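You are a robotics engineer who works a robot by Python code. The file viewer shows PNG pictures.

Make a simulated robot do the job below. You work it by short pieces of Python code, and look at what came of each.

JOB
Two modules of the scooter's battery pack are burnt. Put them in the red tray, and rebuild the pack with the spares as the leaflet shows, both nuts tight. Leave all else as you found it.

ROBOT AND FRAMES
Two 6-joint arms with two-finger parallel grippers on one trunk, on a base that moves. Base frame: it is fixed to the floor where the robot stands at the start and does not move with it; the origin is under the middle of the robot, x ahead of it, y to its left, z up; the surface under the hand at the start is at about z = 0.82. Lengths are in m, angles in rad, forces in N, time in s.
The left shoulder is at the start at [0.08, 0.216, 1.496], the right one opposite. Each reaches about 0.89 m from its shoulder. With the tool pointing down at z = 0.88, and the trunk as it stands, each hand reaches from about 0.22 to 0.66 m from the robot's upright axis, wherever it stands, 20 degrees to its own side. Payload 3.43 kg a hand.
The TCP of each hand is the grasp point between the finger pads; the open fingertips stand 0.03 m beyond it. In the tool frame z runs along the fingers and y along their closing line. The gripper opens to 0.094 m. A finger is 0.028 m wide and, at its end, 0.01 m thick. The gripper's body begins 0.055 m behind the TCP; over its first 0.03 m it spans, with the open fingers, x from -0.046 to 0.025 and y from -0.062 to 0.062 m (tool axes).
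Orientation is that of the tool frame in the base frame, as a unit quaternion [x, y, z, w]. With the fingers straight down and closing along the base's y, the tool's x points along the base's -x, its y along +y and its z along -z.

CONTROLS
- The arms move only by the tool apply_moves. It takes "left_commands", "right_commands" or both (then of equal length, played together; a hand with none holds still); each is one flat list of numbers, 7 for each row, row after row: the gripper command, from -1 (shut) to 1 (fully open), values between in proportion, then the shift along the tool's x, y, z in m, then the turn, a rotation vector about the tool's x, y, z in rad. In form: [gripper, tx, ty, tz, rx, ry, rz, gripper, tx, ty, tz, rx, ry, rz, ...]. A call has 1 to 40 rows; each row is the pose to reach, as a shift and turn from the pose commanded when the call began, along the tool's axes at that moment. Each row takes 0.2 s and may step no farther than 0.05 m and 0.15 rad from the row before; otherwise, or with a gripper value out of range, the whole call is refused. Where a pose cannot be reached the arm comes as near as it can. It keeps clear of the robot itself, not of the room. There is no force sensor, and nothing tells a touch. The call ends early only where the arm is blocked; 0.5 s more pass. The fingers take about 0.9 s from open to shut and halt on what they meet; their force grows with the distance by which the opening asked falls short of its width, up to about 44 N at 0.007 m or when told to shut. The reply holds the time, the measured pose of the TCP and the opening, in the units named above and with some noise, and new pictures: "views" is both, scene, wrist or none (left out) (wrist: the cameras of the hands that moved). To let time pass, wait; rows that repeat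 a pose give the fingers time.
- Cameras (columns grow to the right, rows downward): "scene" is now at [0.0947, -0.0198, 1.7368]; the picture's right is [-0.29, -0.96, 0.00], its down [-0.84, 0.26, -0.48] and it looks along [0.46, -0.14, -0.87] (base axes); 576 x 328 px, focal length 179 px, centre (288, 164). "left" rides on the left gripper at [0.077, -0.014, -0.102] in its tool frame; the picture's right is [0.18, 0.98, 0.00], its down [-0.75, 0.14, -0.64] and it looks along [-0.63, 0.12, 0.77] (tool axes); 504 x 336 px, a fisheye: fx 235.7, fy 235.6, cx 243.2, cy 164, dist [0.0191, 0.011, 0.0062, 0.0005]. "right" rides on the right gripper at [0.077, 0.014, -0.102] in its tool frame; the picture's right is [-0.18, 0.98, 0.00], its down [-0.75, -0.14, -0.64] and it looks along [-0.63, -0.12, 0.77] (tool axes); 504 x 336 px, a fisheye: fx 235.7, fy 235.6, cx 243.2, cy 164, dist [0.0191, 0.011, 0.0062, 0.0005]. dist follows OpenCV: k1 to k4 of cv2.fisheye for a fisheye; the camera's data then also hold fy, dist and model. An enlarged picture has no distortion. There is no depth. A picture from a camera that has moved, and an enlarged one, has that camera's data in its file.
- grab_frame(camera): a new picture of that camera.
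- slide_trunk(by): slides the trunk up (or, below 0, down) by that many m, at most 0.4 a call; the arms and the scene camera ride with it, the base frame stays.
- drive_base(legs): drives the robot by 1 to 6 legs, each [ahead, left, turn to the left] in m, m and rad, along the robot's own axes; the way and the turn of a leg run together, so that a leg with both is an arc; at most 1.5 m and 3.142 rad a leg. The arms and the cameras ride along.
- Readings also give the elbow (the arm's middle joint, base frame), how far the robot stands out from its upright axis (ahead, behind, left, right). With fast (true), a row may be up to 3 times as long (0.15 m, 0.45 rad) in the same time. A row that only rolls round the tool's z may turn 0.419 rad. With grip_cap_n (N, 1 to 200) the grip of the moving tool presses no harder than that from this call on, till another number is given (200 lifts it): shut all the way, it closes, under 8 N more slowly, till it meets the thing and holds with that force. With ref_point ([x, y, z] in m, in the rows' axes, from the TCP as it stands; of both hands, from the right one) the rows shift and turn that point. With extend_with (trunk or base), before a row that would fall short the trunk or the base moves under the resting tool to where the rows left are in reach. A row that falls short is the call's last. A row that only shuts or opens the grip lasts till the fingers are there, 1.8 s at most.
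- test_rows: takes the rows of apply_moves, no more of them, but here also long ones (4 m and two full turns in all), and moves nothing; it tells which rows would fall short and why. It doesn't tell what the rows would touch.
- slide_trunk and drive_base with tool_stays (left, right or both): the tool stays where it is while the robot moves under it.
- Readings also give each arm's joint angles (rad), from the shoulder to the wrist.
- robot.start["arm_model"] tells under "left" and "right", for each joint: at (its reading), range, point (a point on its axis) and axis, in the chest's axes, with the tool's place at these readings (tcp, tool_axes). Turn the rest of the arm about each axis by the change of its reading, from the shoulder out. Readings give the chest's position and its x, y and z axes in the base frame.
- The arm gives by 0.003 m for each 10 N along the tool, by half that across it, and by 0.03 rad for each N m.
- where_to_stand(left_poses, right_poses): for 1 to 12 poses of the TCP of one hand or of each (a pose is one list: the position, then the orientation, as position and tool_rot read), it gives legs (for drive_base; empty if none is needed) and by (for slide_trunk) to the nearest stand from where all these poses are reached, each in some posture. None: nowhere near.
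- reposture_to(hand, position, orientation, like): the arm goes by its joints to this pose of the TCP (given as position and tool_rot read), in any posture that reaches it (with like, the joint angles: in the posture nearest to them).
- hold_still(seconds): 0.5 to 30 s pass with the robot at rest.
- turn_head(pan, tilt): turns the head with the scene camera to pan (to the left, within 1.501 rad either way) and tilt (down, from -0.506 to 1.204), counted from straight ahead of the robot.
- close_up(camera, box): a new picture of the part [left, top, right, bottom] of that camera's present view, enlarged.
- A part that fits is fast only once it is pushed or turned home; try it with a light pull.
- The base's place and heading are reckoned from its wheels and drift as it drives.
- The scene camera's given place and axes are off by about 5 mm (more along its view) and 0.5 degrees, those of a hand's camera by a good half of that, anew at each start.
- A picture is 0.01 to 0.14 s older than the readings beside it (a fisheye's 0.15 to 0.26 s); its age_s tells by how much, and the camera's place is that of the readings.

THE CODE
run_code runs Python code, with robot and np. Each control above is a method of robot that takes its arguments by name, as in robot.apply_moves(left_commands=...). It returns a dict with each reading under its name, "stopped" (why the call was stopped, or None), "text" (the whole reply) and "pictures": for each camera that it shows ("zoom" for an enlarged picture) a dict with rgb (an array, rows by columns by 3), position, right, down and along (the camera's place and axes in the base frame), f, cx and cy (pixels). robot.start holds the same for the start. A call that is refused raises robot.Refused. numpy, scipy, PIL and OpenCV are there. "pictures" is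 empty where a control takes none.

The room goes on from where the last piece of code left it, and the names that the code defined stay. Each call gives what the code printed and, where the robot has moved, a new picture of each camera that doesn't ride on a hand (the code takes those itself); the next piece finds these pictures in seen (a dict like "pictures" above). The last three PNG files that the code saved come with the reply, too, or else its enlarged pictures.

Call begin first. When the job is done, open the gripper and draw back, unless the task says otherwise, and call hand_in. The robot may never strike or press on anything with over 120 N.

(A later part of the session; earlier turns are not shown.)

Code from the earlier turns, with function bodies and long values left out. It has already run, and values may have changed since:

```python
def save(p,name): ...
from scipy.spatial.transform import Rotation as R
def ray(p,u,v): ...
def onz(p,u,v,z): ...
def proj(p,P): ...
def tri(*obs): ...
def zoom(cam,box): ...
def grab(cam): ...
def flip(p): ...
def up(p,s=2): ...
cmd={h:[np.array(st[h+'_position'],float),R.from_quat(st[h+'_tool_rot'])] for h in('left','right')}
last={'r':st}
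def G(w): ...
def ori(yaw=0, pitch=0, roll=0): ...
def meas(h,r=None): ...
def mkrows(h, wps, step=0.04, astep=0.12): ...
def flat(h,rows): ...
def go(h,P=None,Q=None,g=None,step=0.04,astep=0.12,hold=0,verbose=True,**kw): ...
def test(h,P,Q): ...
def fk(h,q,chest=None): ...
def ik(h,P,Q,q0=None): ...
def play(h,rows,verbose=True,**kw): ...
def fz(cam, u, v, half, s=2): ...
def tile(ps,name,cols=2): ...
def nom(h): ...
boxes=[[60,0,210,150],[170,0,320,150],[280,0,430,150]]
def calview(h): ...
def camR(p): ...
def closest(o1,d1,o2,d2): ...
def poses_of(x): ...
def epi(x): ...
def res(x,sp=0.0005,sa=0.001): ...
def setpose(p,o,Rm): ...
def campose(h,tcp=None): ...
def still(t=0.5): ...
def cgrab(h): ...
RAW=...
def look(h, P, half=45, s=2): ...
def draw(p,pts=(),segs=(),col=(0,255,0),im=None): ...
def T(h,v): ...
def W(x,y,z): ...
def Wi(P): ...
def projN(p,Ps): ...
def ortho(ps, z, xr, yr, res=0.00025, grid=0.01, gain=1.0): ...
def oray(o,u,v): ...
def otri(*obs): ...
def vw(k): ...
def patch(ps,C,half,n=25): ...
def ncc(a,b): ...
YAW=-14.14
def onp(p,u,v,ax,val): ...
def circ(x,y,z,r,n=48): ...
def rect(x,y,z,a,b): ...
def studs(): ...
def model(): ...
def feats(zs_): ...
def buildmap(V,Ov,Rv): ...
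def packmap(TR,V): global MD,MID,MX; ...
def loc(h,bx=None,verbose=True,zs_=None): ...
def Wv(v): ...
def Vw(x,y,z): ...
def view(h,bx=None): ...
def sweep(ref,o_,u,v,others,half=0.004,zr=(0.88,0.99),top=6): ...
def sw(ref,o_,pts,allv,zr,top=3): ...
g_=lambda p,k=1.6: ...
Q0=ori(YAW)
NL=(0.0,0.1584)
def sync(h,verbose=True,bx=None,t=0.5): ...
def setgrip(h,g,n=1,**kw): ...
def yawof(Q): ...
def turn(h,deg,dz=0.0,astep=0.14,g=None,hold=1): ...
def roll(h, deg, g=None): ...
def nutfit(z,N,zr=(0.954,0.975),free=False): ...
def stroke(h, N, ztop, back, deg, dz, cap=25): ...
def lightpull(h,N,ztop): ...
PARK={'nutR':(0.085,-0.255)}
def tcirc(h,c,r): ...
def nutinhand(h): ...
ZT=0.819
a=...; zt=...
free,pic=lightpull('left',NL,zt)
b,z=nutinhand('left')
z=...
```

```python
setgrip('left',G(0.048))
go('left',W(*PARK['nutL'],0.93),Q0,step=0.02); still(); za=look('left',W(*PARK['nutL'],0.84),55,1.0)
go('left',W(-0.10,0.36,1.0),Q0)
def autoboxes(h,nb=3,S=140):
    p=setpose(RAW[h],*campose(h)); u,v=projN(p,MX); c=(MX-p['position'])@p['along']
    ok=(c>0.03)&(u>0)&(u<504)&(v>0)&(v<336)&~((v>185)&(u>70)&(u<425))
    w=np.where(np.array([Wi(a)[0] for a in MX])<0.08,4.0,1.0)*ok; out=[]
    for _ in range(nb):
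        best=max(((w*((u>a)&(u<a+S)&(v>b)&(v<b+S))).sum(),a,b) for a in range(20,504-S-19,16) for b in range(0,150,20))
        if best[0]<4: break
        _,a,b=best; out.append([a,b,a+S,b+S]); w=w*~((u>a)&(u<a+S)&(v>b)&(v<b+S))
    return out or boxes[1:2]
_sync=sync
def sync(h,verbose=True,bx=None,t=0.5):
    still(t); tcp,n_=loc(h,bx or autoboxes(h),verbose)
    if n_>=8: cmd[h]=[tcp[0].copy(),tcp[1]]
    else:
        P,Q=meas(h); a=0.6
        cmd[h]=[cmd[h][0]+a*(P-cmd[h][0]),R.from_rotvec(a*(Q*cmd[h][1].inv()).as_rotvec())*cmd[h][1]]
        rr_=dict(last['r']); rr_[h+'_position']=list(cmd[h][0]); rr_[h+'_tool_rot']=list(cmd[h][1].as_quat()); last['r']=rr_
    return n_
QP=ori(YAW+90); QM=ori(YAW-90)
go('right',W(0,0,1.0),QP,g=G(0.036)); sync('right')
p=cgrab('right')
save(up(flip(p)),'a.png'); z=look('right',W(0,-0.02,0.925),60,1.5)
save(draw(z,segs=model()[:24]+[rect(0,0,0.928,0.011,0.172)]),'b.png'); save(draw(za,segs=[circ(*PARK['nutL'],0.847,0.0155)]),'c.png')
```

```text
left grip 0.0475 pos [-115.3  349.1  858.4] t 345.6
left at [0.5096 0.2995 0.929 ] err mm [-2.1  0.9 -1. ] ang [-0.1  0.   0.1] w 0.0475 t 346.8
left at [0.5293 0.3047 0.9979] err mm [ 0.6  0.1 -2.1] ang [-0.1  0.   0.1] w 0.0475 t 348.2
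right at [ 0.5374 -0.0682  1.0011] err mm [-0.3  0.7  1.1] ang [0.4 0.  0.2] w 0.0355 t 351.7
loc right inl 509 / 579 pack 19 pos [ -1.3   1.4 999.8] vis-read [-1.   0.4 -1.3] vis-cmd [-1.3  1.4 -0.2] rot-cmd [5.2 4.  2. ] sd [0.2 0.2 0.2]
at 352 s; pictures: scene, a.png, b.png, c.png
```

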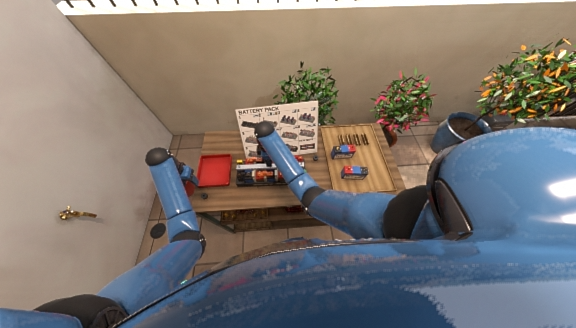

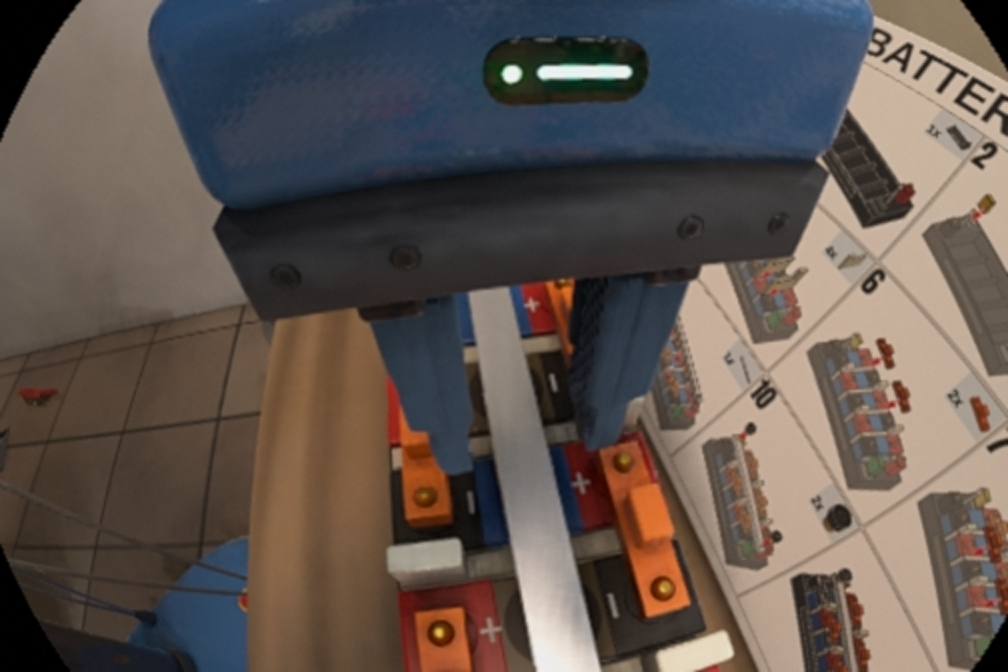

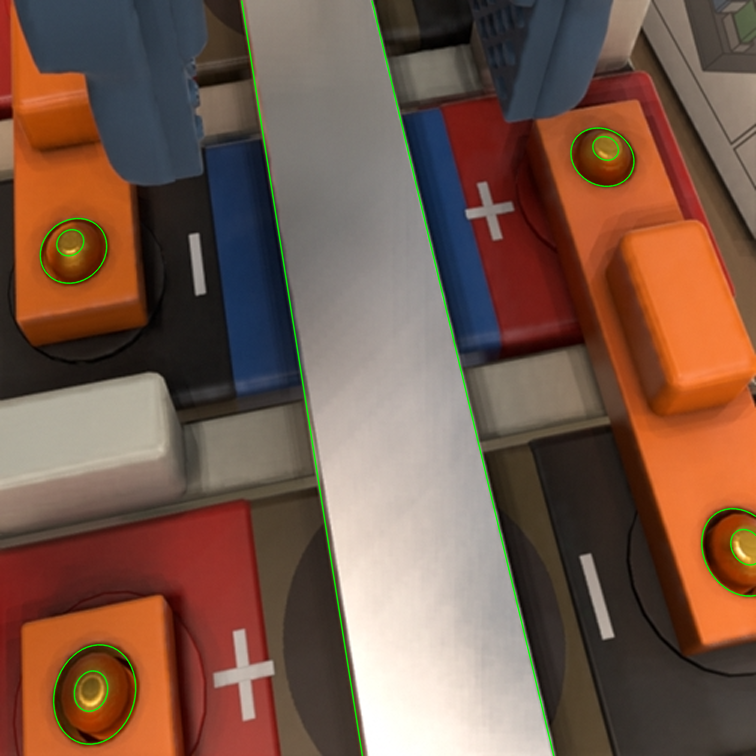

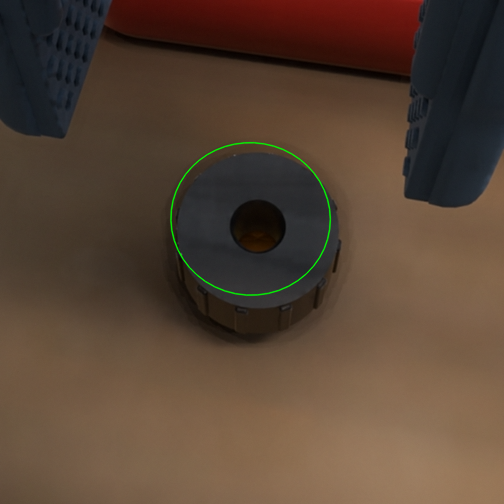

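```python
go('right',W(0,0,0.965),QP,step=0.02); sync('right')
go('right',W(0,0,0.944),QP,step=0.01); sync('right')
setgrip('right',-1,grip_cap_n=200); still(); tcp,_=loc('right',autoboxes('right')); BAR_PICK=tcp
go('right',cmd['right'][0]+[0,0,0.010],step=0.002); still(); loc('right',autoboxes('right'))
s_=zoom('scene',[225,140,315,200]); save(up(s_),'a.png')
```

```text
right at [ 0.5373 -0.0706  0.9669] err mm [-0.4 -1.7  1.9] ang [-0.3 -0.1  0.1] w 0.0355 t 353.0
loc right inl 434 / 504 pack 4 pos [  1.3  -0.3 966.6] vis-read [ 0.1  1.  -0.3] vis-cmd [ 1.3 -0.3  1.6] rot-cmd [-4.8 -1.9  1.8] sd [0.1 0.2 0.2]
right at [ 0.5353 -0.0699  0.9444] err mm [-2.4 -1.   0.4] ang [ 0.2 -0.1 -0.1] w 0.0355 t 354.4
loc right inl 393 / 470 pack 5 pos [ -1.5  -1.  944.1] vis-read [ 0.7  0.7 -0.4] vis-cmd [-1.5 -1.   0.1] rot-cmd [ 3.  -1.1  1.1] sd [0.1 0.1 0.2]
right grip 0.0214 pos [ -0.2  -1.1 944. ] t 355.7
loc right inl 395 / 462 pack 6 pos [ -1.   -0.8 943.9] vis-read [-0.7  0.3 -0.1] vis-cmd [ 0.5  0.1 -0.2] rot-cmd [-0.2  0.2 -0.1] sd [0.1 0.1 0.2]
right at [ 0.536  -0.0701  0.9536] err mm [-0.  -0.6 -0.5] ang [ 0.2 -0.1 -0.1] w 0.0214 t 357.6
loc right inl 384 / 448 pack 7 pos [ -1.   -1.6 953. ] vis-read [ 0.4 -0.  -0.6] vis-cmd [ 0.6 -0.7 -1.1] rot-cmd [-0.2  0.   0.3] sd [0.1 0.1 0.2]
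at 358 s; pictures: scene, a.png
```

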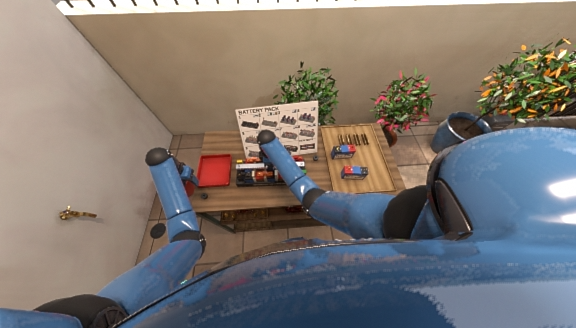

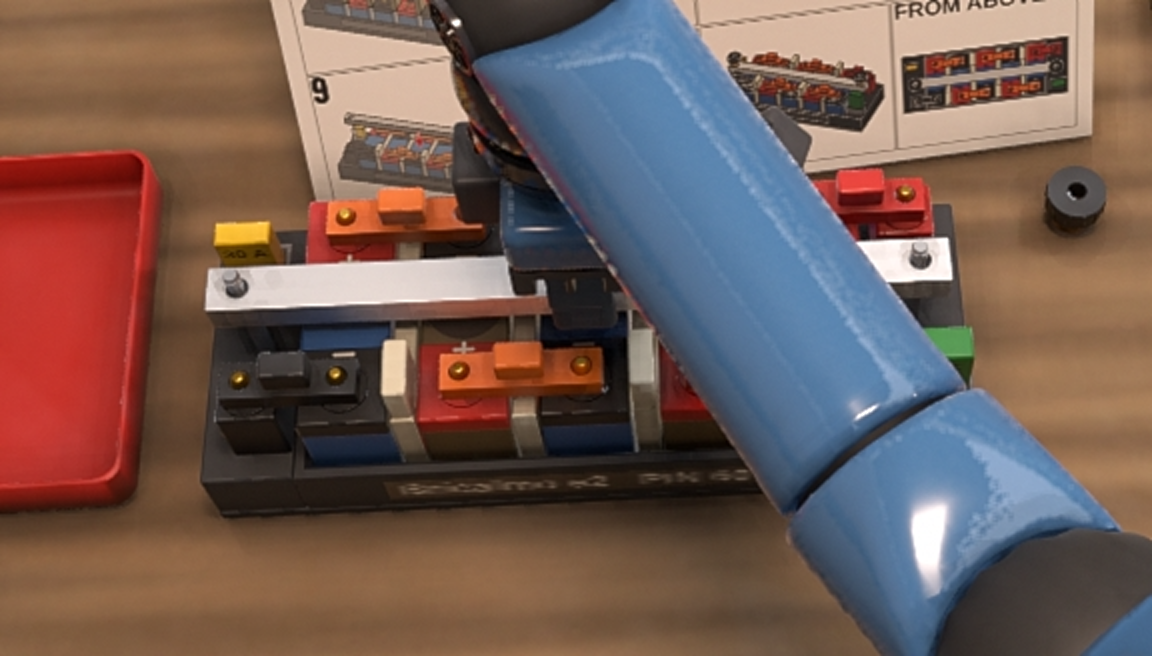

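```python
go('right',W(-0.0005,-0.0005,0.985),QP,step=0.003); 
go('right',W(-0.0005,-0.0005,1.0),QP,step=0.01); still()
s_=zoom('scene',[225,140,315,200]); save(up(s_),'a.png')
print(ik('right',W(-0.135,0,1.0),QP)[1:],ik('right',W(-0.135,0,0.85),QP)[1:])
```

```text
right at [ 0.5372 -0.072   0.983 ] err mm [ 0.1 -2.7 -2. ] ang [ 0.2 -0.1 -0.1] w 0.0214 t 360.6
right at [ 0.5388 -0.0713  0.9996] err mm [ 1.7 -2.  -0.4] ang [ 0.2 -0.1 -0.1] w 0.0214 t 361.4
(1.286523285778672e-11, 0.10362415256271196) (4.160249111891942e-10, 0.5791509497312994)
at 362 s; pictures: scene, a.png
```

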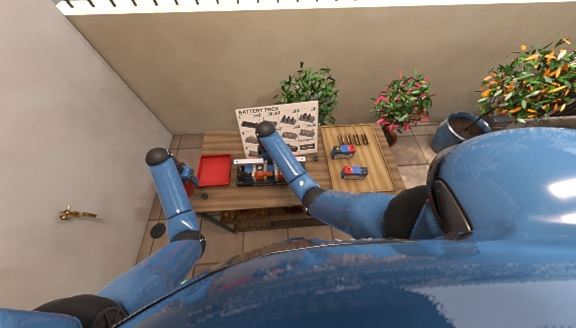

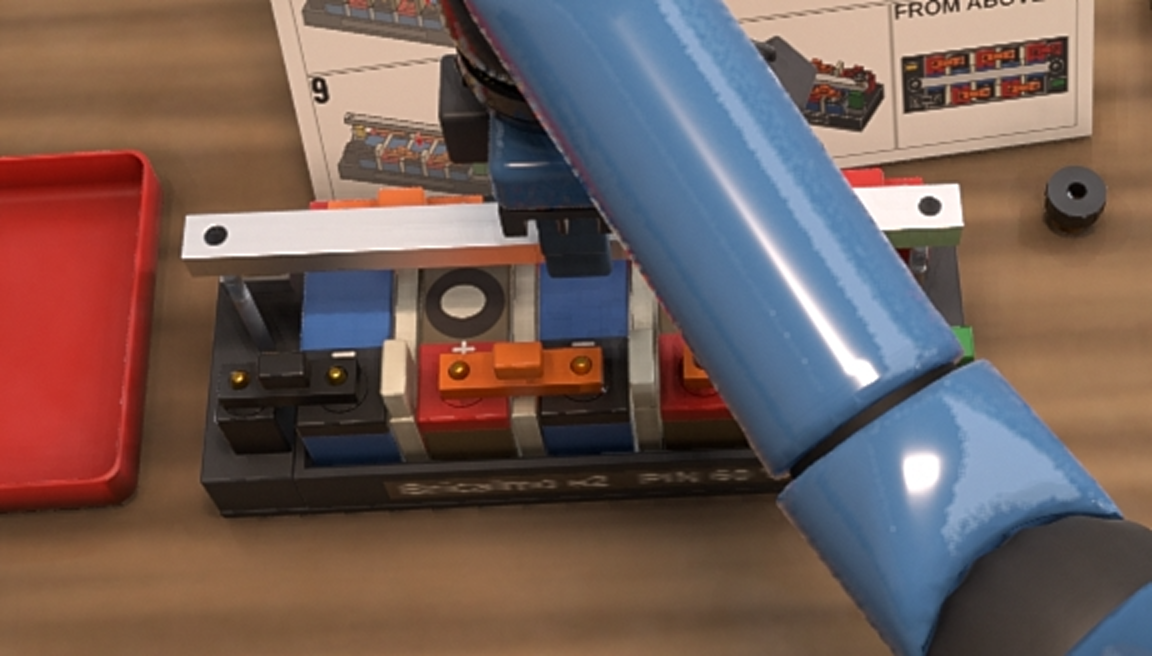

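```python
PARK['bar']=(-0.14,0.0)
go('right',W(*PARK['bar'],0.99),QP,step=0.025)
go('right',W(*PARK['bar'],0.92),QP,step=0.02); sync('right')
go('right',W(*PARK['bar'],0.87),QP,step=0.015); sync('right')
save(up(flip(cgrab('right'))),'a.png')
```

```text
right at [ 0.4031 -0.0383  0.99  ] err mm [ 1.1 -3.6  0. ] ang [ 0.2 -0.1 -0.1] w 0.0214 t 363.7
right at [ 0.4005 -0.0343  0.9208] err mm [-1.5  0.4  0.8] ang [-0.  -0.2 -0.4] w 0.0214 t 364.9
loc right inl 34 / 54 pack 3 pos [-141.2    0.3  920.9] vis-read [ 0.1  1.4 -1. ] vis-cmd [-1.2  0.3  0.9] rot-cmd [-0.4  0.7 -5.8] sd [0.5 0.3 0.4]
right at [ 0.4044 -0.0361  0.869 ] err mm [ 2.4 -1.4 -1. ] ang [0.  0.  0.1] w 0.0214 t 366.6
loc right inl 0 / 10 pack 0 pos [-139.1    0.4  868.8] vis-read [ 0.4 -0.3  0.1] vis-cmd [ 0.9  0.4 -1.2] rot-cmd [ 0.  -0.   1.4] sd [0.9 0.8 0.7]
at 367 s; pictures: scene, a.png
```

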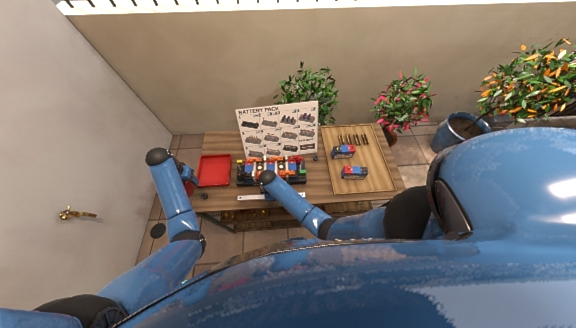

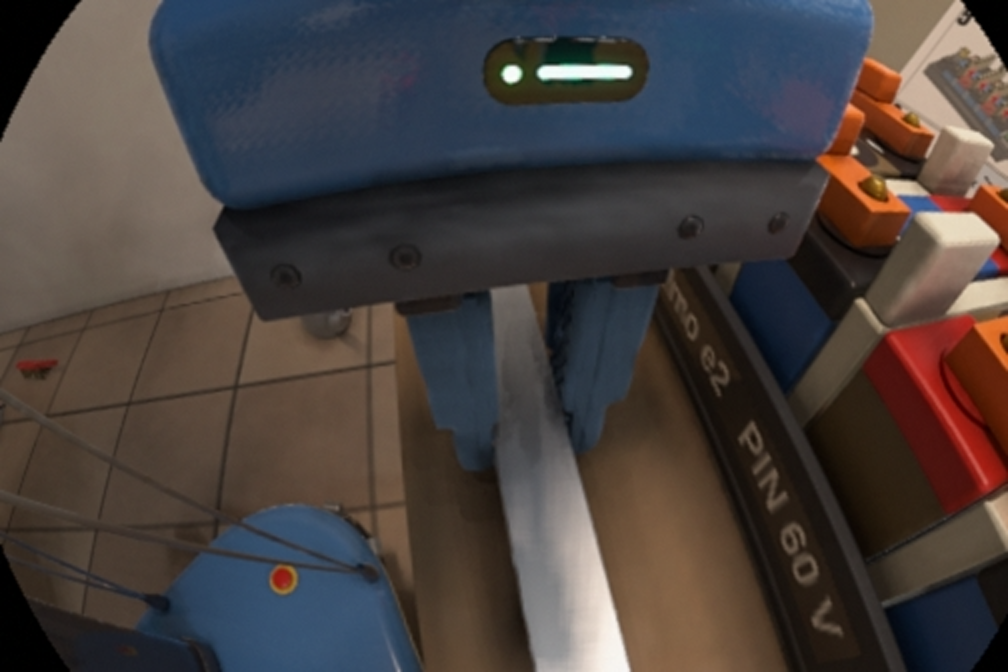

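```python
go('right',W(*PARK['bar'],0.857),QP,step=0.006)
go('right',W(*PARK['bar'],0.8518),QP,step=0.002); still(); print(Wi(meas('right')[0])); BAR_PLACE=meas('right')
setgrip('right',G(0.034))
go('right',W(*PARK['bar'],0.89),QP,step=0.015)
go('right',W(-0.14,-0.02,0.99),QP)
go('right',W(-0.06,-0.134,1.0),QP)
s_=zoom('scene',[215,135,335,215]); save(up(s_),'a.png')
```

```text
right at [ 0.4022 -0.0364  0.858 ] err mm [ 0.2 -1.7  1. ] ang [-0.  -0.   0.1] w 0.0214 t 368.1
right at [ 0.4039 -0.0367  0.8529] err mm [ 1.9 -2.   1.1] ang [ 0.2 -0.1  0.2] w 0.0214 t 369.0
[-0.1376 -0.0016  0.8529]
right grip 0.0334 pos [-138.8   -0.9  851.7] t 370.3
right at [ 0.4057 -0.0369  0.892 ] err mm [ 3.7 -2.2  2. ] ang [ 0.3 -0.2  0.2] w 0.0334 t 371.3
right at [ 0.3998 -0.0539  0.9902] err mm [2.7 0.2 0.2] ang [ 0.3 -0.2  0.2] w 0.0334 t 372.3
right at [ 0.4495 -0.182   0.9993] err mm [ 2.7  2.2 -0.7] ang [ 0.2 -0.1  0.2] w 0.0334 t 374.1
at 374 s; pictures: scene, a.png
```

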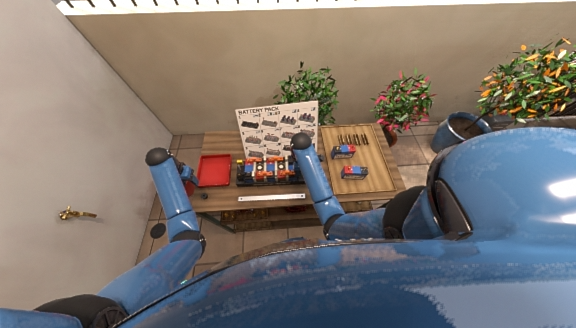

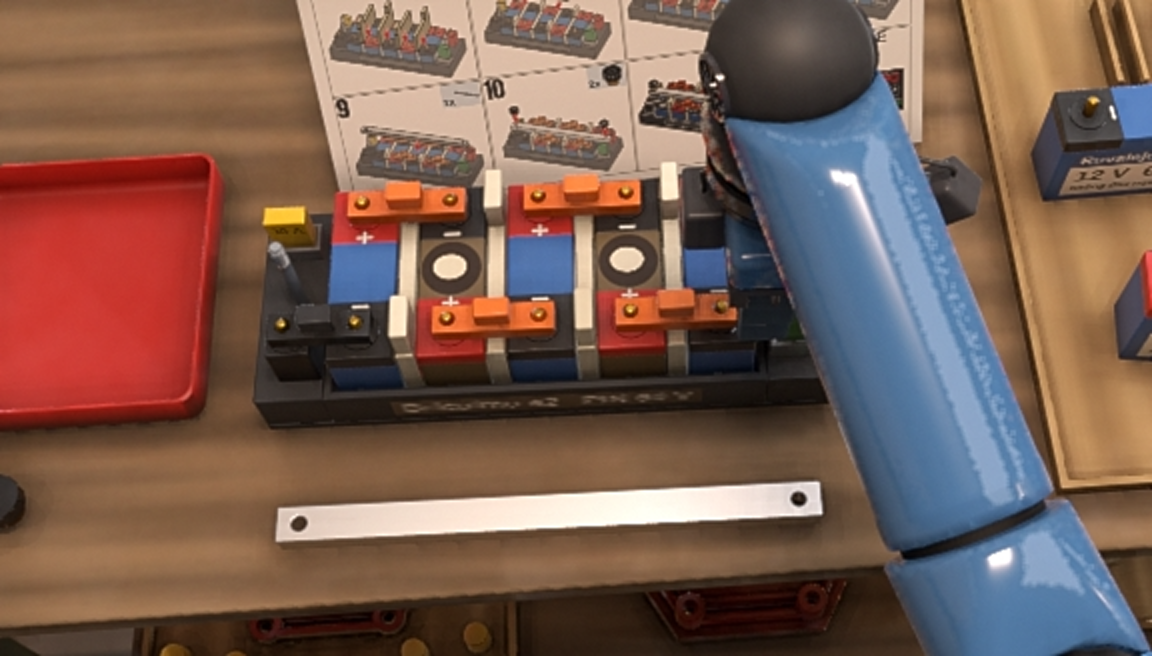

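```python
LINK={'black':(-0.042,0.1346,0.0222),'red':(0.042,-0.1346,0.0222),'F23':(-0.042,0.0281,0.0281),'F45':(-0.042,-0.0843,0.0281),'B12':(0.042,0.0843,0.0281),'B34':(0.042,-0.0281,0.0281)}
def linkmodel(x,y,hp,z=0.924):
    return [circ(x,y+s*hp,z,0.005) for s in(-1,1)]+[rect(x,y,z,0.00875,hp+0.009),rect(x,y,z+0.013,0.0065,0.0105)]
def approach(h,x,y,Q,z,g,zh=None,zc=1.0):
    go(h,W(x,y,zc),Q,g=g,verbose=False); 
    go(h,W(x,y,zh or z+0.02),Q,step=0.02,verbose=False); sync(h)
    go(h,W(x,y,z),Q,step=0.01,verbose=False); sync(h)
go('right',W(0.0,-0.20,1.0),QP)
x,y,hp=LINK['black']
approach('left',x,y,QM,0.9565,G(0.026))
z=look('left',W(x,y+0.01,0.925),55,1.5); save(draw(z,segs=linkmodel(x,y,hp)),'a.png')
```

```text
right at [ 0.491  -0.2652  1.0004] err mm [ 2.1 -2.4  0.4] ang [ 0.2 -0.1  0.2] w 0.0334 t 375.6
loc left inl 382 / 470 pack 12 pos [-41.4 133.9 975.6] vis-read [-0.9  1.  -0.3] vis-cmd [ 0.6 -0.7 -0.9] rot-cmd [-1.   1.2  2.4] sd [0.2 0.2 0.2]
loc left inl 300 / 386 pack 4 pos [-42.2 134.  956.8] vis-read [ 0.7  0.7 -0.3] vis-cmd [-0.2 -0.6  0.3] rot-cmd [-0.1  1.1  3.2] sd [0.2 0.2 0.3]
at 381 s; pictures: scene, a.png
```

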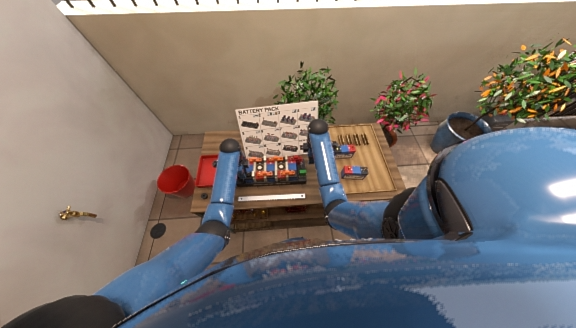

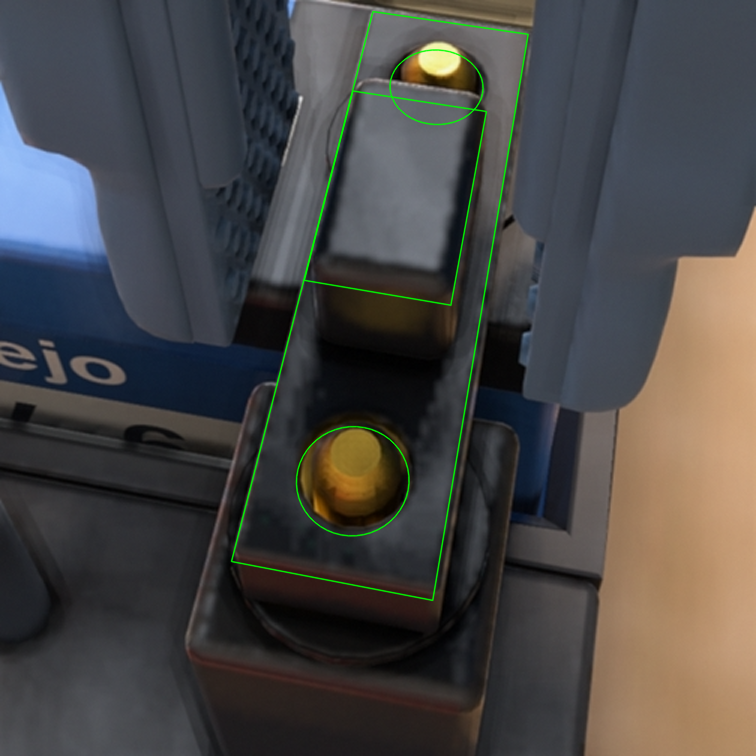

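```python
PICK={}
def grab_link(h,name,cap=30):
    setgrip(h,-1,grip_cap_n=cap); still(); tcp,_=loc(h,autoboxes(h)); PICK[name]=dict(tcp=tcp,h=h)
    PICK[name]['pic0']=look(h,T(h,[0.008,0,0.035]),55,1.5)
    go(h,cmd[h][0]+[0,0,0.008],step=0.0015); still(); loc(h,autoboxes(h)); a=look(h,T(h,[0.008,0,0.035]),55,1.5)
    return PICK[name]['pic0'],a
a,b=grab_link('left','black'); tile([a,b],'a.png')
```

```text
left grip 0.0121 pos [-42.5 133.4 956.3] t 382.4
loc left inl 275 / 357 pack 3 pos [-42.9 134.1 956.6] vis-read [-0.4  0.8  0.3] vis-cmd [-0.6  0.1 -0.2] rot-cmd [0.5 1.8 0.1] sd [0.2 0.2 0.3]
left at [0.5306 0.0726 0.9646] err mm [ 1.1  1.3 -0.2] ang [-0.2  0.2 -0. ] w 0.0121 t 384.4
loc left inl 309 / 398 pack 9 pos [-42.  135.3 963.5] vis-read [-0.5 -0.2 -1.2] vis-cmd [ 0.3  1.3 -1.4] rot-cmd [-5.   1.9 -1. ] sd [0.2 0.2 0.3]
at 385 s; pictures: scene, a.png
```

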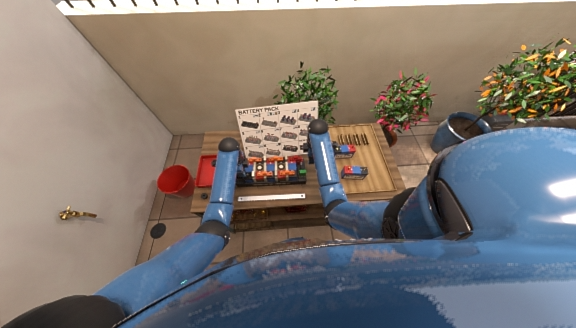

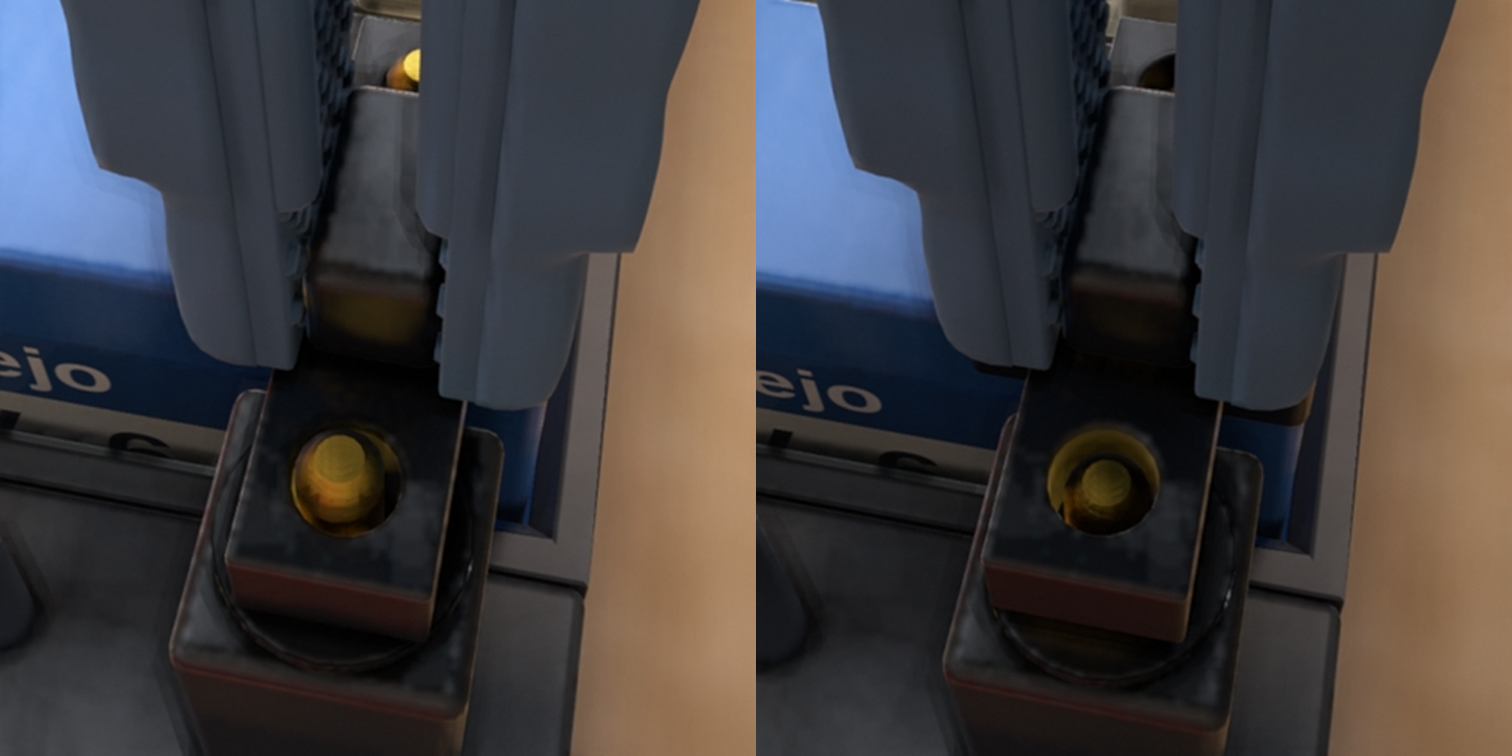

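```python
PARK.update(black=(-0.125,0.25),red=(0.028,-0.255),F45=(-0.014,-0.255),F23=(-0.056,-0.255),B34=(-0.098,-0.255),B12=(-0.14,-0.255))
def park_link(h,name,Q):
    dz=PICK[name]['tcp'][0][2]-0.912; x,y=PARK[name]
    go(h,cmd[h][0]+[0,0,0.014],step=0.003,verbose=False)
    P=Wi(cmd[h][0]); go(h,W(P[0],P[1],1.005),Q,step=0.015,verbose=False)
    go(h,W(x,y,1.0),Q,verbose=False)
    go(h,W(x,y,ZT+dz+0.02),Q,step=0.025,verbose=False); sync(h)
    setgrip(h,-1,grip_cap_n=5)
    go(h,W(x,y,ZT+dz+0.005),Q,step=0.008,verbose=False)
    go(h,W(x,y,ZT+dz-0.002),Q,step=0.002,verbose=False); still(); PICK[name]['place']=meas(h); print('placed at',np.round(Wi(meas(h)[0])*1000,1))
    a=look(h,T(h,[0.008,0,0.035]),55,1.0)
    setgrip(h,G(0.026))
    go(h,W(x,y,ZT+dz+0.03),Q,step=0.015,verbose=False); still(); b=look(h,W(x,y,0.83),55,1.0)
    go(h,W(x,y,1.0),Q,verbose=False)
    return a,draw(b,segs=linkmodel(x,y,LINK[name][2],ZT+0.012))
a,b=park_link('left','black',QM)
go('left',W(-0.08,0.36,1.0),QM)
x,y,hp=LINK['red']
approach('right',x,y,QP,0.9565,G(0.026))
z=look('right',W(x,y-0.01,0.925),55,1.0); tile([a,b,draw(z,segs=linkmodel(x,y,hp))],'a.png',3)
```

```text
loc left inl 6 / 9 pack 0 pos [-126.   252.6  882. ] vis-read [0.6 0.4 0.8] vis-cmd [-1.   2.6 -1.6] rot-cmd [ 2.3  2.6 -6.7] sd [0.7 0.8 0.5]
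left grip 0.0128 pos [-126.3  252.3  880.8] t 391.2
placed at [-124.5  249.6  864.1]
left grip 0.0254 pos [-122.9  249.9  862.1] t 394.4
left at [0.5514 0.2981 1.0005] err mm [ 3.3 -1.6  0.5] ang [-0.2 -0.3  0.1] w 0.0254 t 398.1
loc right inl 385 / 449 pack 5 pos [  44.1 -134.1  975.4] vis-read [-0.1  0.2  0.6] vis-cmd [ 2.1  0.5 -1.1] rot-cmd [ 4.  -0.1  3.1] sd [0.1 0.2 0.1]
loc right inl 366 / 430 pack 2 pos [  42.8 -135.3  957.1] vis-read [ 0.9 -0.1 -0.8] vis-cmd [ 0.8 -0.7  0.6] rot-cmd [-5.1  0.3 -5.4] sd [0.1 0.2 0.2]
at 402 s; pictures: scene, a.png
```

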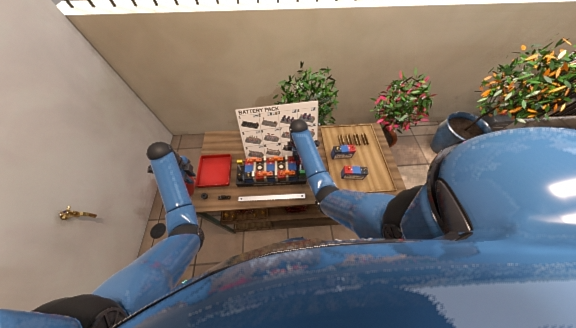

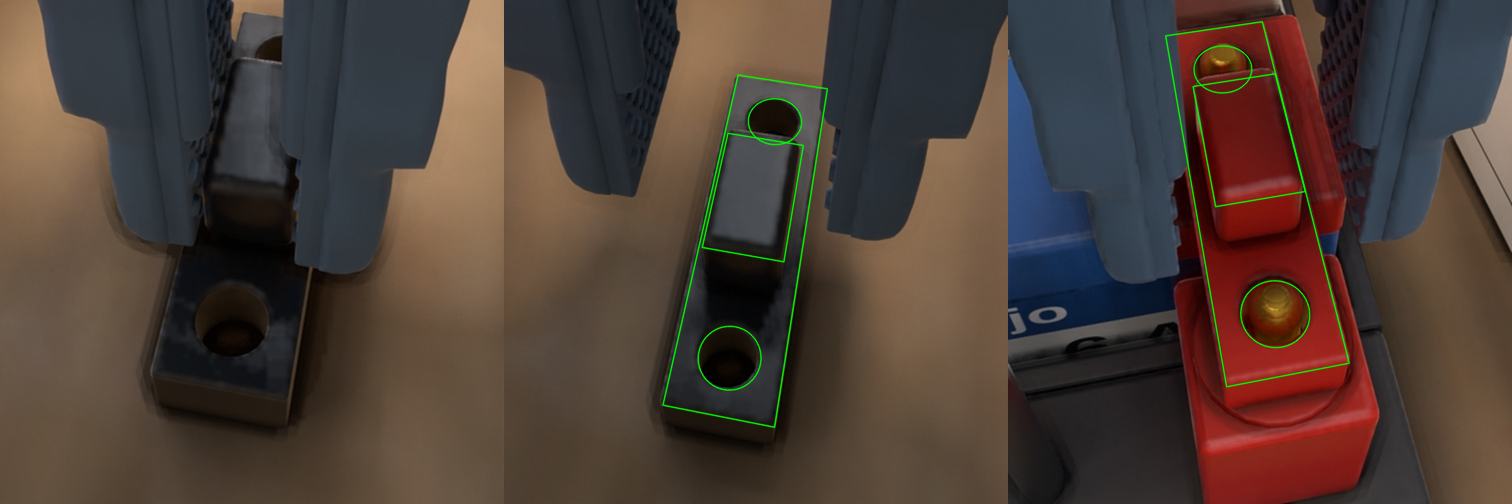

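```python
a0,b0=grab_link('right','red')
w=last['r']['right_grip_width']; assert 0.0105<w<0.0145
a,b=park_link('right','red',QP)
x,y,hp=LINK['F45']
approach('right',x,y,QP,0.9565,G(0.026))
z=look('right',W(x,y-0.01,0.925),55,1.0); tile([up(b0,2/3),b,draw(z,segs=linkmodel(x,y,hp))],'a.png',3)
```

```text
right grip 0.0119 pos [  41.6 -135.2  957.3] t 403.0
loc right inl 376 / 440 pack 2 pos [  43.  -135.   957.5] vis-read [1.4 0.2 0.2] vis-cmd [0.2 0.3 0.4] rot-cmd [-0.9  2.4  0.4] sd [0.1 0.2 0.2]
right at [ 0.5454 -0.2124  0.9659] err mm [-0.7 -1.8  0.8] ang [-0.  -0.   0.1] w 0.0119 t 405.2
loc right inl 391 / 451 pack 6 pos [  41.7 -136.1  965.8] vis-read [-0.9  1.3 -0.2] vis-cmd [-1.  -0.7  0.8] rot-cmd [0.  2.7 0.3] sd [0.1 0.1 0.1]
right at [ 0.5013 -0.3267  0.8831] err mm [-1.3 -3.7 -1.4] ang [0.3 0.1 0.2] w 0.0119 t 410.6
loc right inl 18 / 41 pack 0 pos [  27.1 -257.8  883.7] vis-read [-0.4  1.1  0.3] vis-cmd [-0.9 -2.8 -0.7] rot-cmd [4.  1.8 3.4] sd [0.5 0.3 0.4]
right grip 0.0124 pos [  28.4 -257.8  884. ] t 411.7
placed at [  28.8 -253.6  864.6]
right grip 0.0265 pos [  30.5 -253.8  862.8] t 415.0
loc right inl 497 / 569 pack 7 pos [-43.  -81.5 975.3] vis-read [-0.4  0.4 -0.6] vis-cmd [-1.   2.8 -1.2] rot-cmd [ 0.2 -4.1  4.6] sd [0.2 0.2 0.2]
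loc right inl 359 / 422 pack 6 pos [-41.8 -85.7 956.7] vis-read [ 0.3  0.6 -0.1] vis-cmd [ 0.2 -1.4  0.2] rot-cmd [ 0.4  4.1 -4.2] sd [0.1 0.2 0.2]
at 422 s; pictures: scene, a.png
```

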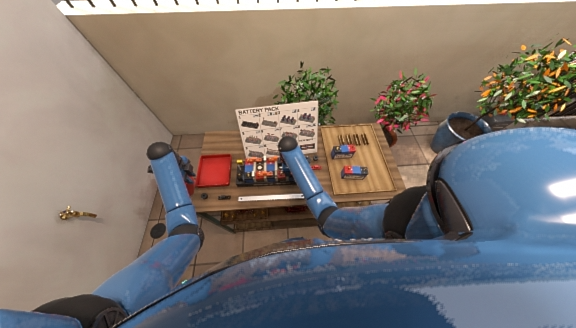

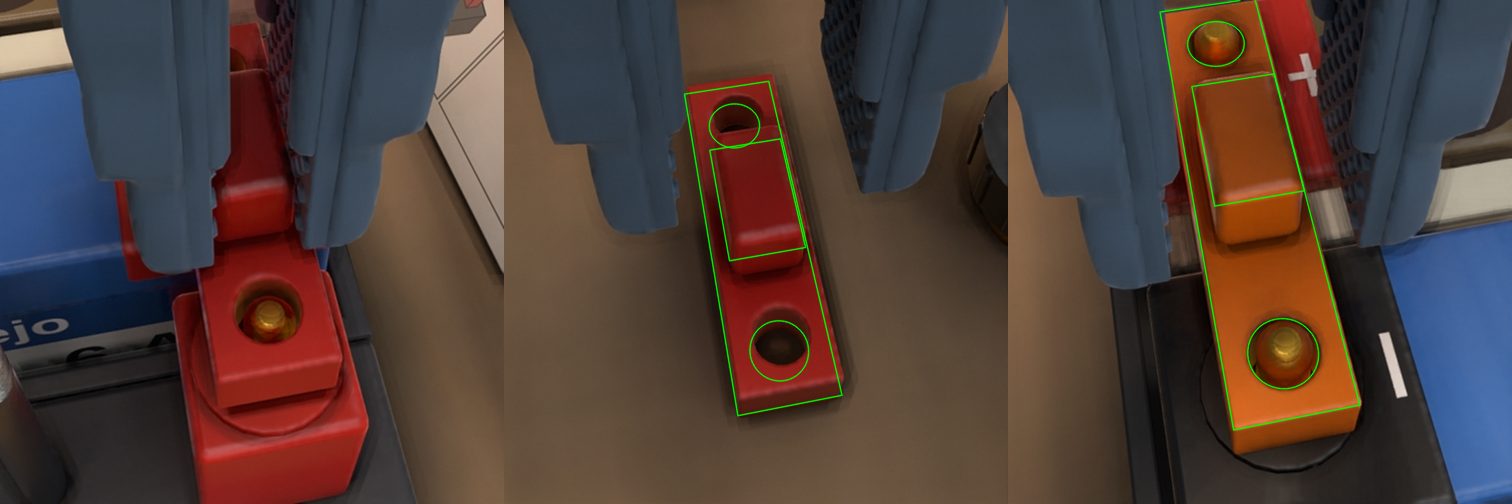

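```python
def remove_link(name,first=False):
    x,y,hp=LINK[name]
    if not first: approach('right',x,y,QP,0.9565,G(0.026))
    e=Wi(cmd['right'][0])-[x,y,0.9565]
    if np.abs(e).max()>0.0022: 
        go('right',W(x,y,0.965),QP,verbose=False); go('right',W(x,y,0.9565),QP,step=0.005,verbose=False); sync('right')
    a0,b0=grab_link('right',name)
    w=last['r']['right_grip_width']; assert 0.0105<w<0.0145
    a,b=park_link('right',name,QP); return [up(b0,2/3),b]
o=remove_link('F45',True)+remove_link('F23'); tile(o,'a.png',4)
```

```text
right grip 0.0117 pos [-42.5 -86.1 956.9] t 422.9
loc right inl 371 / 429 pack 4 pos [-42.2 -85.5 956.7] vis-read [ 0.3  0.6 -0.2] vis-cmd [-0.3  0.2 -0. ] rot-cmd [-0.1 -0.1 -0.1] sd [0.2 0.2 0.2]
right at [ 0.4784 -0.1417  0.9659] err mm [2.2 0.1 1.2] ang [-0.1 -0.1  0. ] w 0.0117 t 425.0
loc right inl 436 / 487 pack 5 pos [-41.2 -85.1 964.5] vis-read [-1.5 -0.1 -1.4] vis-cmd [ 0.6  0.6 -0.2] rot-cmd [-0.3  0.5 -0.3] sd [0.1 0.2 0.2]
right at [ 0.4783 -0.1412  1.0084] err mm [2.1 0.6 3.4] ang [-0.  -0.3  0.2] w 0.0117 t 427.6
loc right inl 41 / 80 pack 0 pos [ -12.7 -254.5  885.5] vis-read [-0.9  0.6 -0.7] vis-cmd [1.3 0.5 1.9] rot-cmd [ 0.6 -5.3  3.4] sd [0.5 0.3 0.4]
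right grip 0.0123 pos [ -11.6 -255.2  885.7] t 431.7
placed at [ -14.3 -256.6  864.5]
right grip 0.0263 pos [ -13.3 -254.7  862.3] t 434.9
right at [ 0.5087 -0.0299  0.999 ] err mm [ 4.8  1.5 -1. ] ang [-0.1  0.3 -0.4] w 0.0263 t 439.6
loc right inl 483 / 572 pack 34 pos [-39.6  29.3 975.2] vis-read [-0.2  0.9  0.8] vis-cmd [ 2.4  1.2 -1.3] rot-cmd [-1.3  3.2 -5.4] sd [0.1 0.1 0.2]
loc right inl 325 / 372 pack 25 pos [-42.9  27.1 957.1] vis-read [ 0.2  1.3 -0.6] vis-cmd [-0.9 -1.   0.6] rot-cmd [-1.1  1.9  3.1] sd [0.1 0.1 0.2]
right grip 0.012 pos [-43.3  26.  958.5] t 444.3
loc right inl 343 / 399 pack 26 pos [-42.5  27.5 957.5] vis-read [ 0.8  1.5 -0.9] vis-cmd [0.4 0.4 0.3] rot-cmd [-1.3  2.8  0. ] sd [0.1 0.1 0.2]
right at [ 0.5028 -0.0312  0.9658] err mm [0.1 1.  0.7] ang [-0.  -0.  -0.2] w 0.012 t 446.4
loc right inl 370 / 424 pack 19 pos [-42.9  28.1 964.3] vis-read [ 0.2  0.1 -1.5] vis-cmd [ 0.   1.1 -0.8] rot-cmd [-1.5  1.1 -0.3] sd [0.1 0.1 0.2]
loc right inl 50 / 98 pack 0 pos [ -57.8 -255.   885.4] vis-read [ 0.3  0.8 -0. ] vis-cmd [-1.8  0.   0.9] rot-cmd [ 0.4 -5.6 -6.6] sd [0.6 0.3 0.4]
right grip 0.0121 pos [ -57.7 -255.7  885. ] t 453.6
placed at [ -55.6 -254.7  863.5]
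right grip 0.0268 pos [ -54.6 -254.7  862. ] t 456.9
at 459 s; pictures: scene
```

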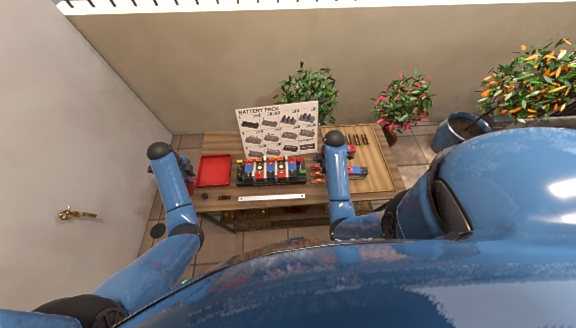

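```python
for n_ in('B34','B12'):
    for z_ in(0.9565,1.005): print(n_,z_,ik('right',W(*LINK[n_][:2],z_),QP)[1:])
    for z_ in(0.86,0.97,1.0): print(' park',z_,ik('right',W(*PARK[n_],z_),QP)[1:])
tile(o,'a.png',2)
```

```text
B34 0.9565 (8.434584946476228e-13, 0.382728586740128)
B34 1.005 (1.4063789428673424e-13, 0.2320015493295322)
 park 0.86 (1.105836860016327e-11, 0.530272924935574)
 park 0.97 (3.613640302341488e-10, 0.18438094256764703)
 park 1.0 (1.694282762304662e-10, 0.08867657426684783)
B12 0.9565 (2.0455374260656897e-12, 0.5405218596962837)
B12 1.005 (3.516765117940775e-08, 0.3657740199467303)
 park 0.86 (9.07471579873608e-12, 0.5389440408164365)
 park 0.97 (6.263755142046382e-15, 0.1948363665660322)
 park 1.0 (1.966438745311434e-15, 0.09727790492662947)
at 459 s; pictures: a.png
```

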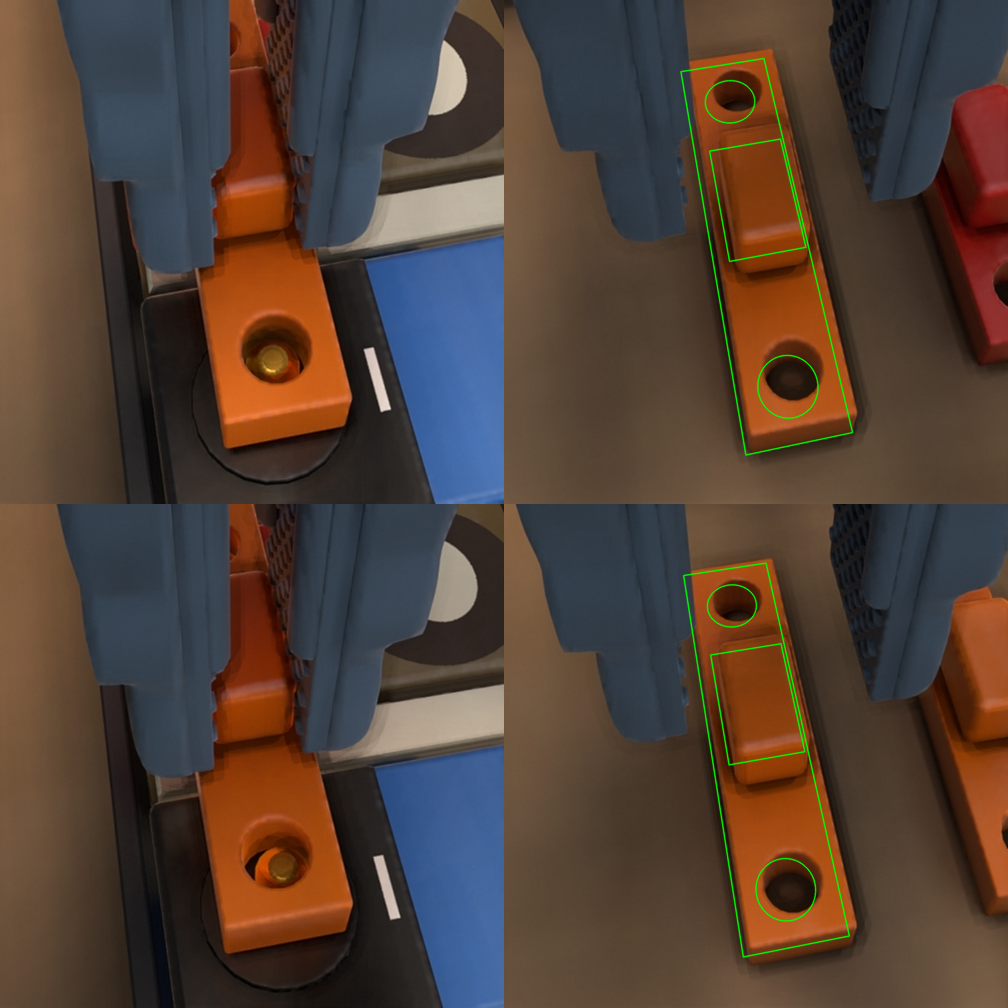

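```python
o=remove_link('B34')+remove_link('B12'); tile(o,'a.png',2)
go('right',W(0.0,-0.1,1.02),ori(YAW+20,5))
s_=zoom('scene',[215,135,345,215]); save(up(s_),'b.png')
```

```text
loc right inl 378 / 452 pack 8 pos [ 43.3 -26.  977.1] vis-read [ 0.1  1.3 -1.1] vis-cmd [1.3 2.1 0.6] rot-cmd [-0.4  3.6  4. ] sd [0.1 0.1 0.1]
loc right inl 354 / 427 pack 6 pos [ 41.2 -29.  955. ] vis-read [ 1.3 -0.  -0.8] vis-cmd [-0.8 -0.9 -1.5] rot-cmd [-0.4  3.3  3.9] sd [0.1 0.1 0.1]
right grip 0.0119 pos [ 42.  -29.  956.4] t 465.5
loc right inl 357 / 426 pack 6 pos [ 41.4 -28.7 955.5] vis-read [-0.7  0.3 -0.9] vis-cmd [0.2 0.3 0.5] rot-cmd [-0.5 -7.1  0.6] sd [0.1 0.1 0.1]
right at [ 0.5701 -0.1082  0.9623] err mm [-0.5 -1.1 -0.7] ang [-0.1 -0.4  0.1] w 0.0119 t 467.5
loc right inl 377 / 451 pack 6 pos [ 41.3 -29.5 961.5] vis-read [ 0.1  0.6 -0.8] vis-cmd [ 0.1 -0.5 -1.5] rot-cmd [-0.7 -7.1  0.6] sd [0.1 0.1 0.1]
loc right inl 74 / 112 pack 0 pos [ -98.5 -253.9  882.6] vis-read [-1.2  1.  -0.8] vis-cmd [-0.5  1.1  0.2] rot-cmd [-1.4 -1.1 -6.2] sd [0.6 0.4 0.4]
right grip 0.0124 pos [ -97.1 -254.9  882.9] t 474.6
placed at [ -98.1 -255.3  862.1]
right grip 0.0253 pos [ -96.1 -255.9  861.5] t 477.8
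loc right inl 312 / 404 pack 7 pos [ 42.7  82.6 975. ] vis-read [-0.2  0.9  0.1] vis-cmd [ 0.7 -1.7 -1.5] rot-cmd [-2.5 -2.4  4.9] sd [0.1 0.1 0.1]
loc right inl 236 / 289 pack 6 pos [ 40.3  85.3 957.4] vis-read [0.7 0.5 0.3] vis-cmd [-1.7  1.   0.9] rot-cmd [ 2.2 -0.9  0.2] sd [0.1 0.1 0.1]
right grip 0.0119 pos [ 40.1  86.7 957.8] t 487.0
loc right inl 286 / 370 pack 0 pos [ 40.5  85.8 957.3] vis-read [ 0.6 -0.9 -0.5] vis-cmd [ 0.2  0.4 -0. ] rot-cmd [-0.6 -1.   0.3] sd [0.1 0.1 0.1]
right at [0.5974 0.003  0.9656] err mm [-0.3 -1.   0.2] ang [-0.1 -0.2 -0. ] w 0.0119 t 488.9
loc right inl 238 / 310 pack 1 pos [ 40.4  85.3 964.8] vis-read [ 0.1  1.  -0.8] vis-cmd [ 0.1 -0.  -0.5] rot-cmd [-1.2 -2.8  0.7] sd [0.1 0.1 0.1]
loc right inl 63 / 103 pack 0 pos [-141.2 -253.9  883.4] vis-read [-0.7  0.8 -0.5] vis-cmd [-1.2  1.1 -0.9] rot-cmd [ 1.4 -0.9 -0.6] sd [0.7 0.4 0.5]
right grip 0.0128 pos [-140.3 -254.7  884.5] t 496.6
placed at [-139.6 -256.6  863.6]
right grip 0.0264 pos [-139.9 -256.3  863.3] t 500.0
right at [ 0.339  -0.2857  0.9978] err mm [-0.7 -3.7 -2.2] ang [-0.1 -0.2 -0.1] w 0.0264 t 502.6
right at [ 0.5139 -0.1677  1.0201] err mm [ 0.6 -1.8  0.1] ang [ 0.2 -0.  -0.1] w 0.0264 t 505.4
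at 505 s; pictures: scene, a.png, b.png
```

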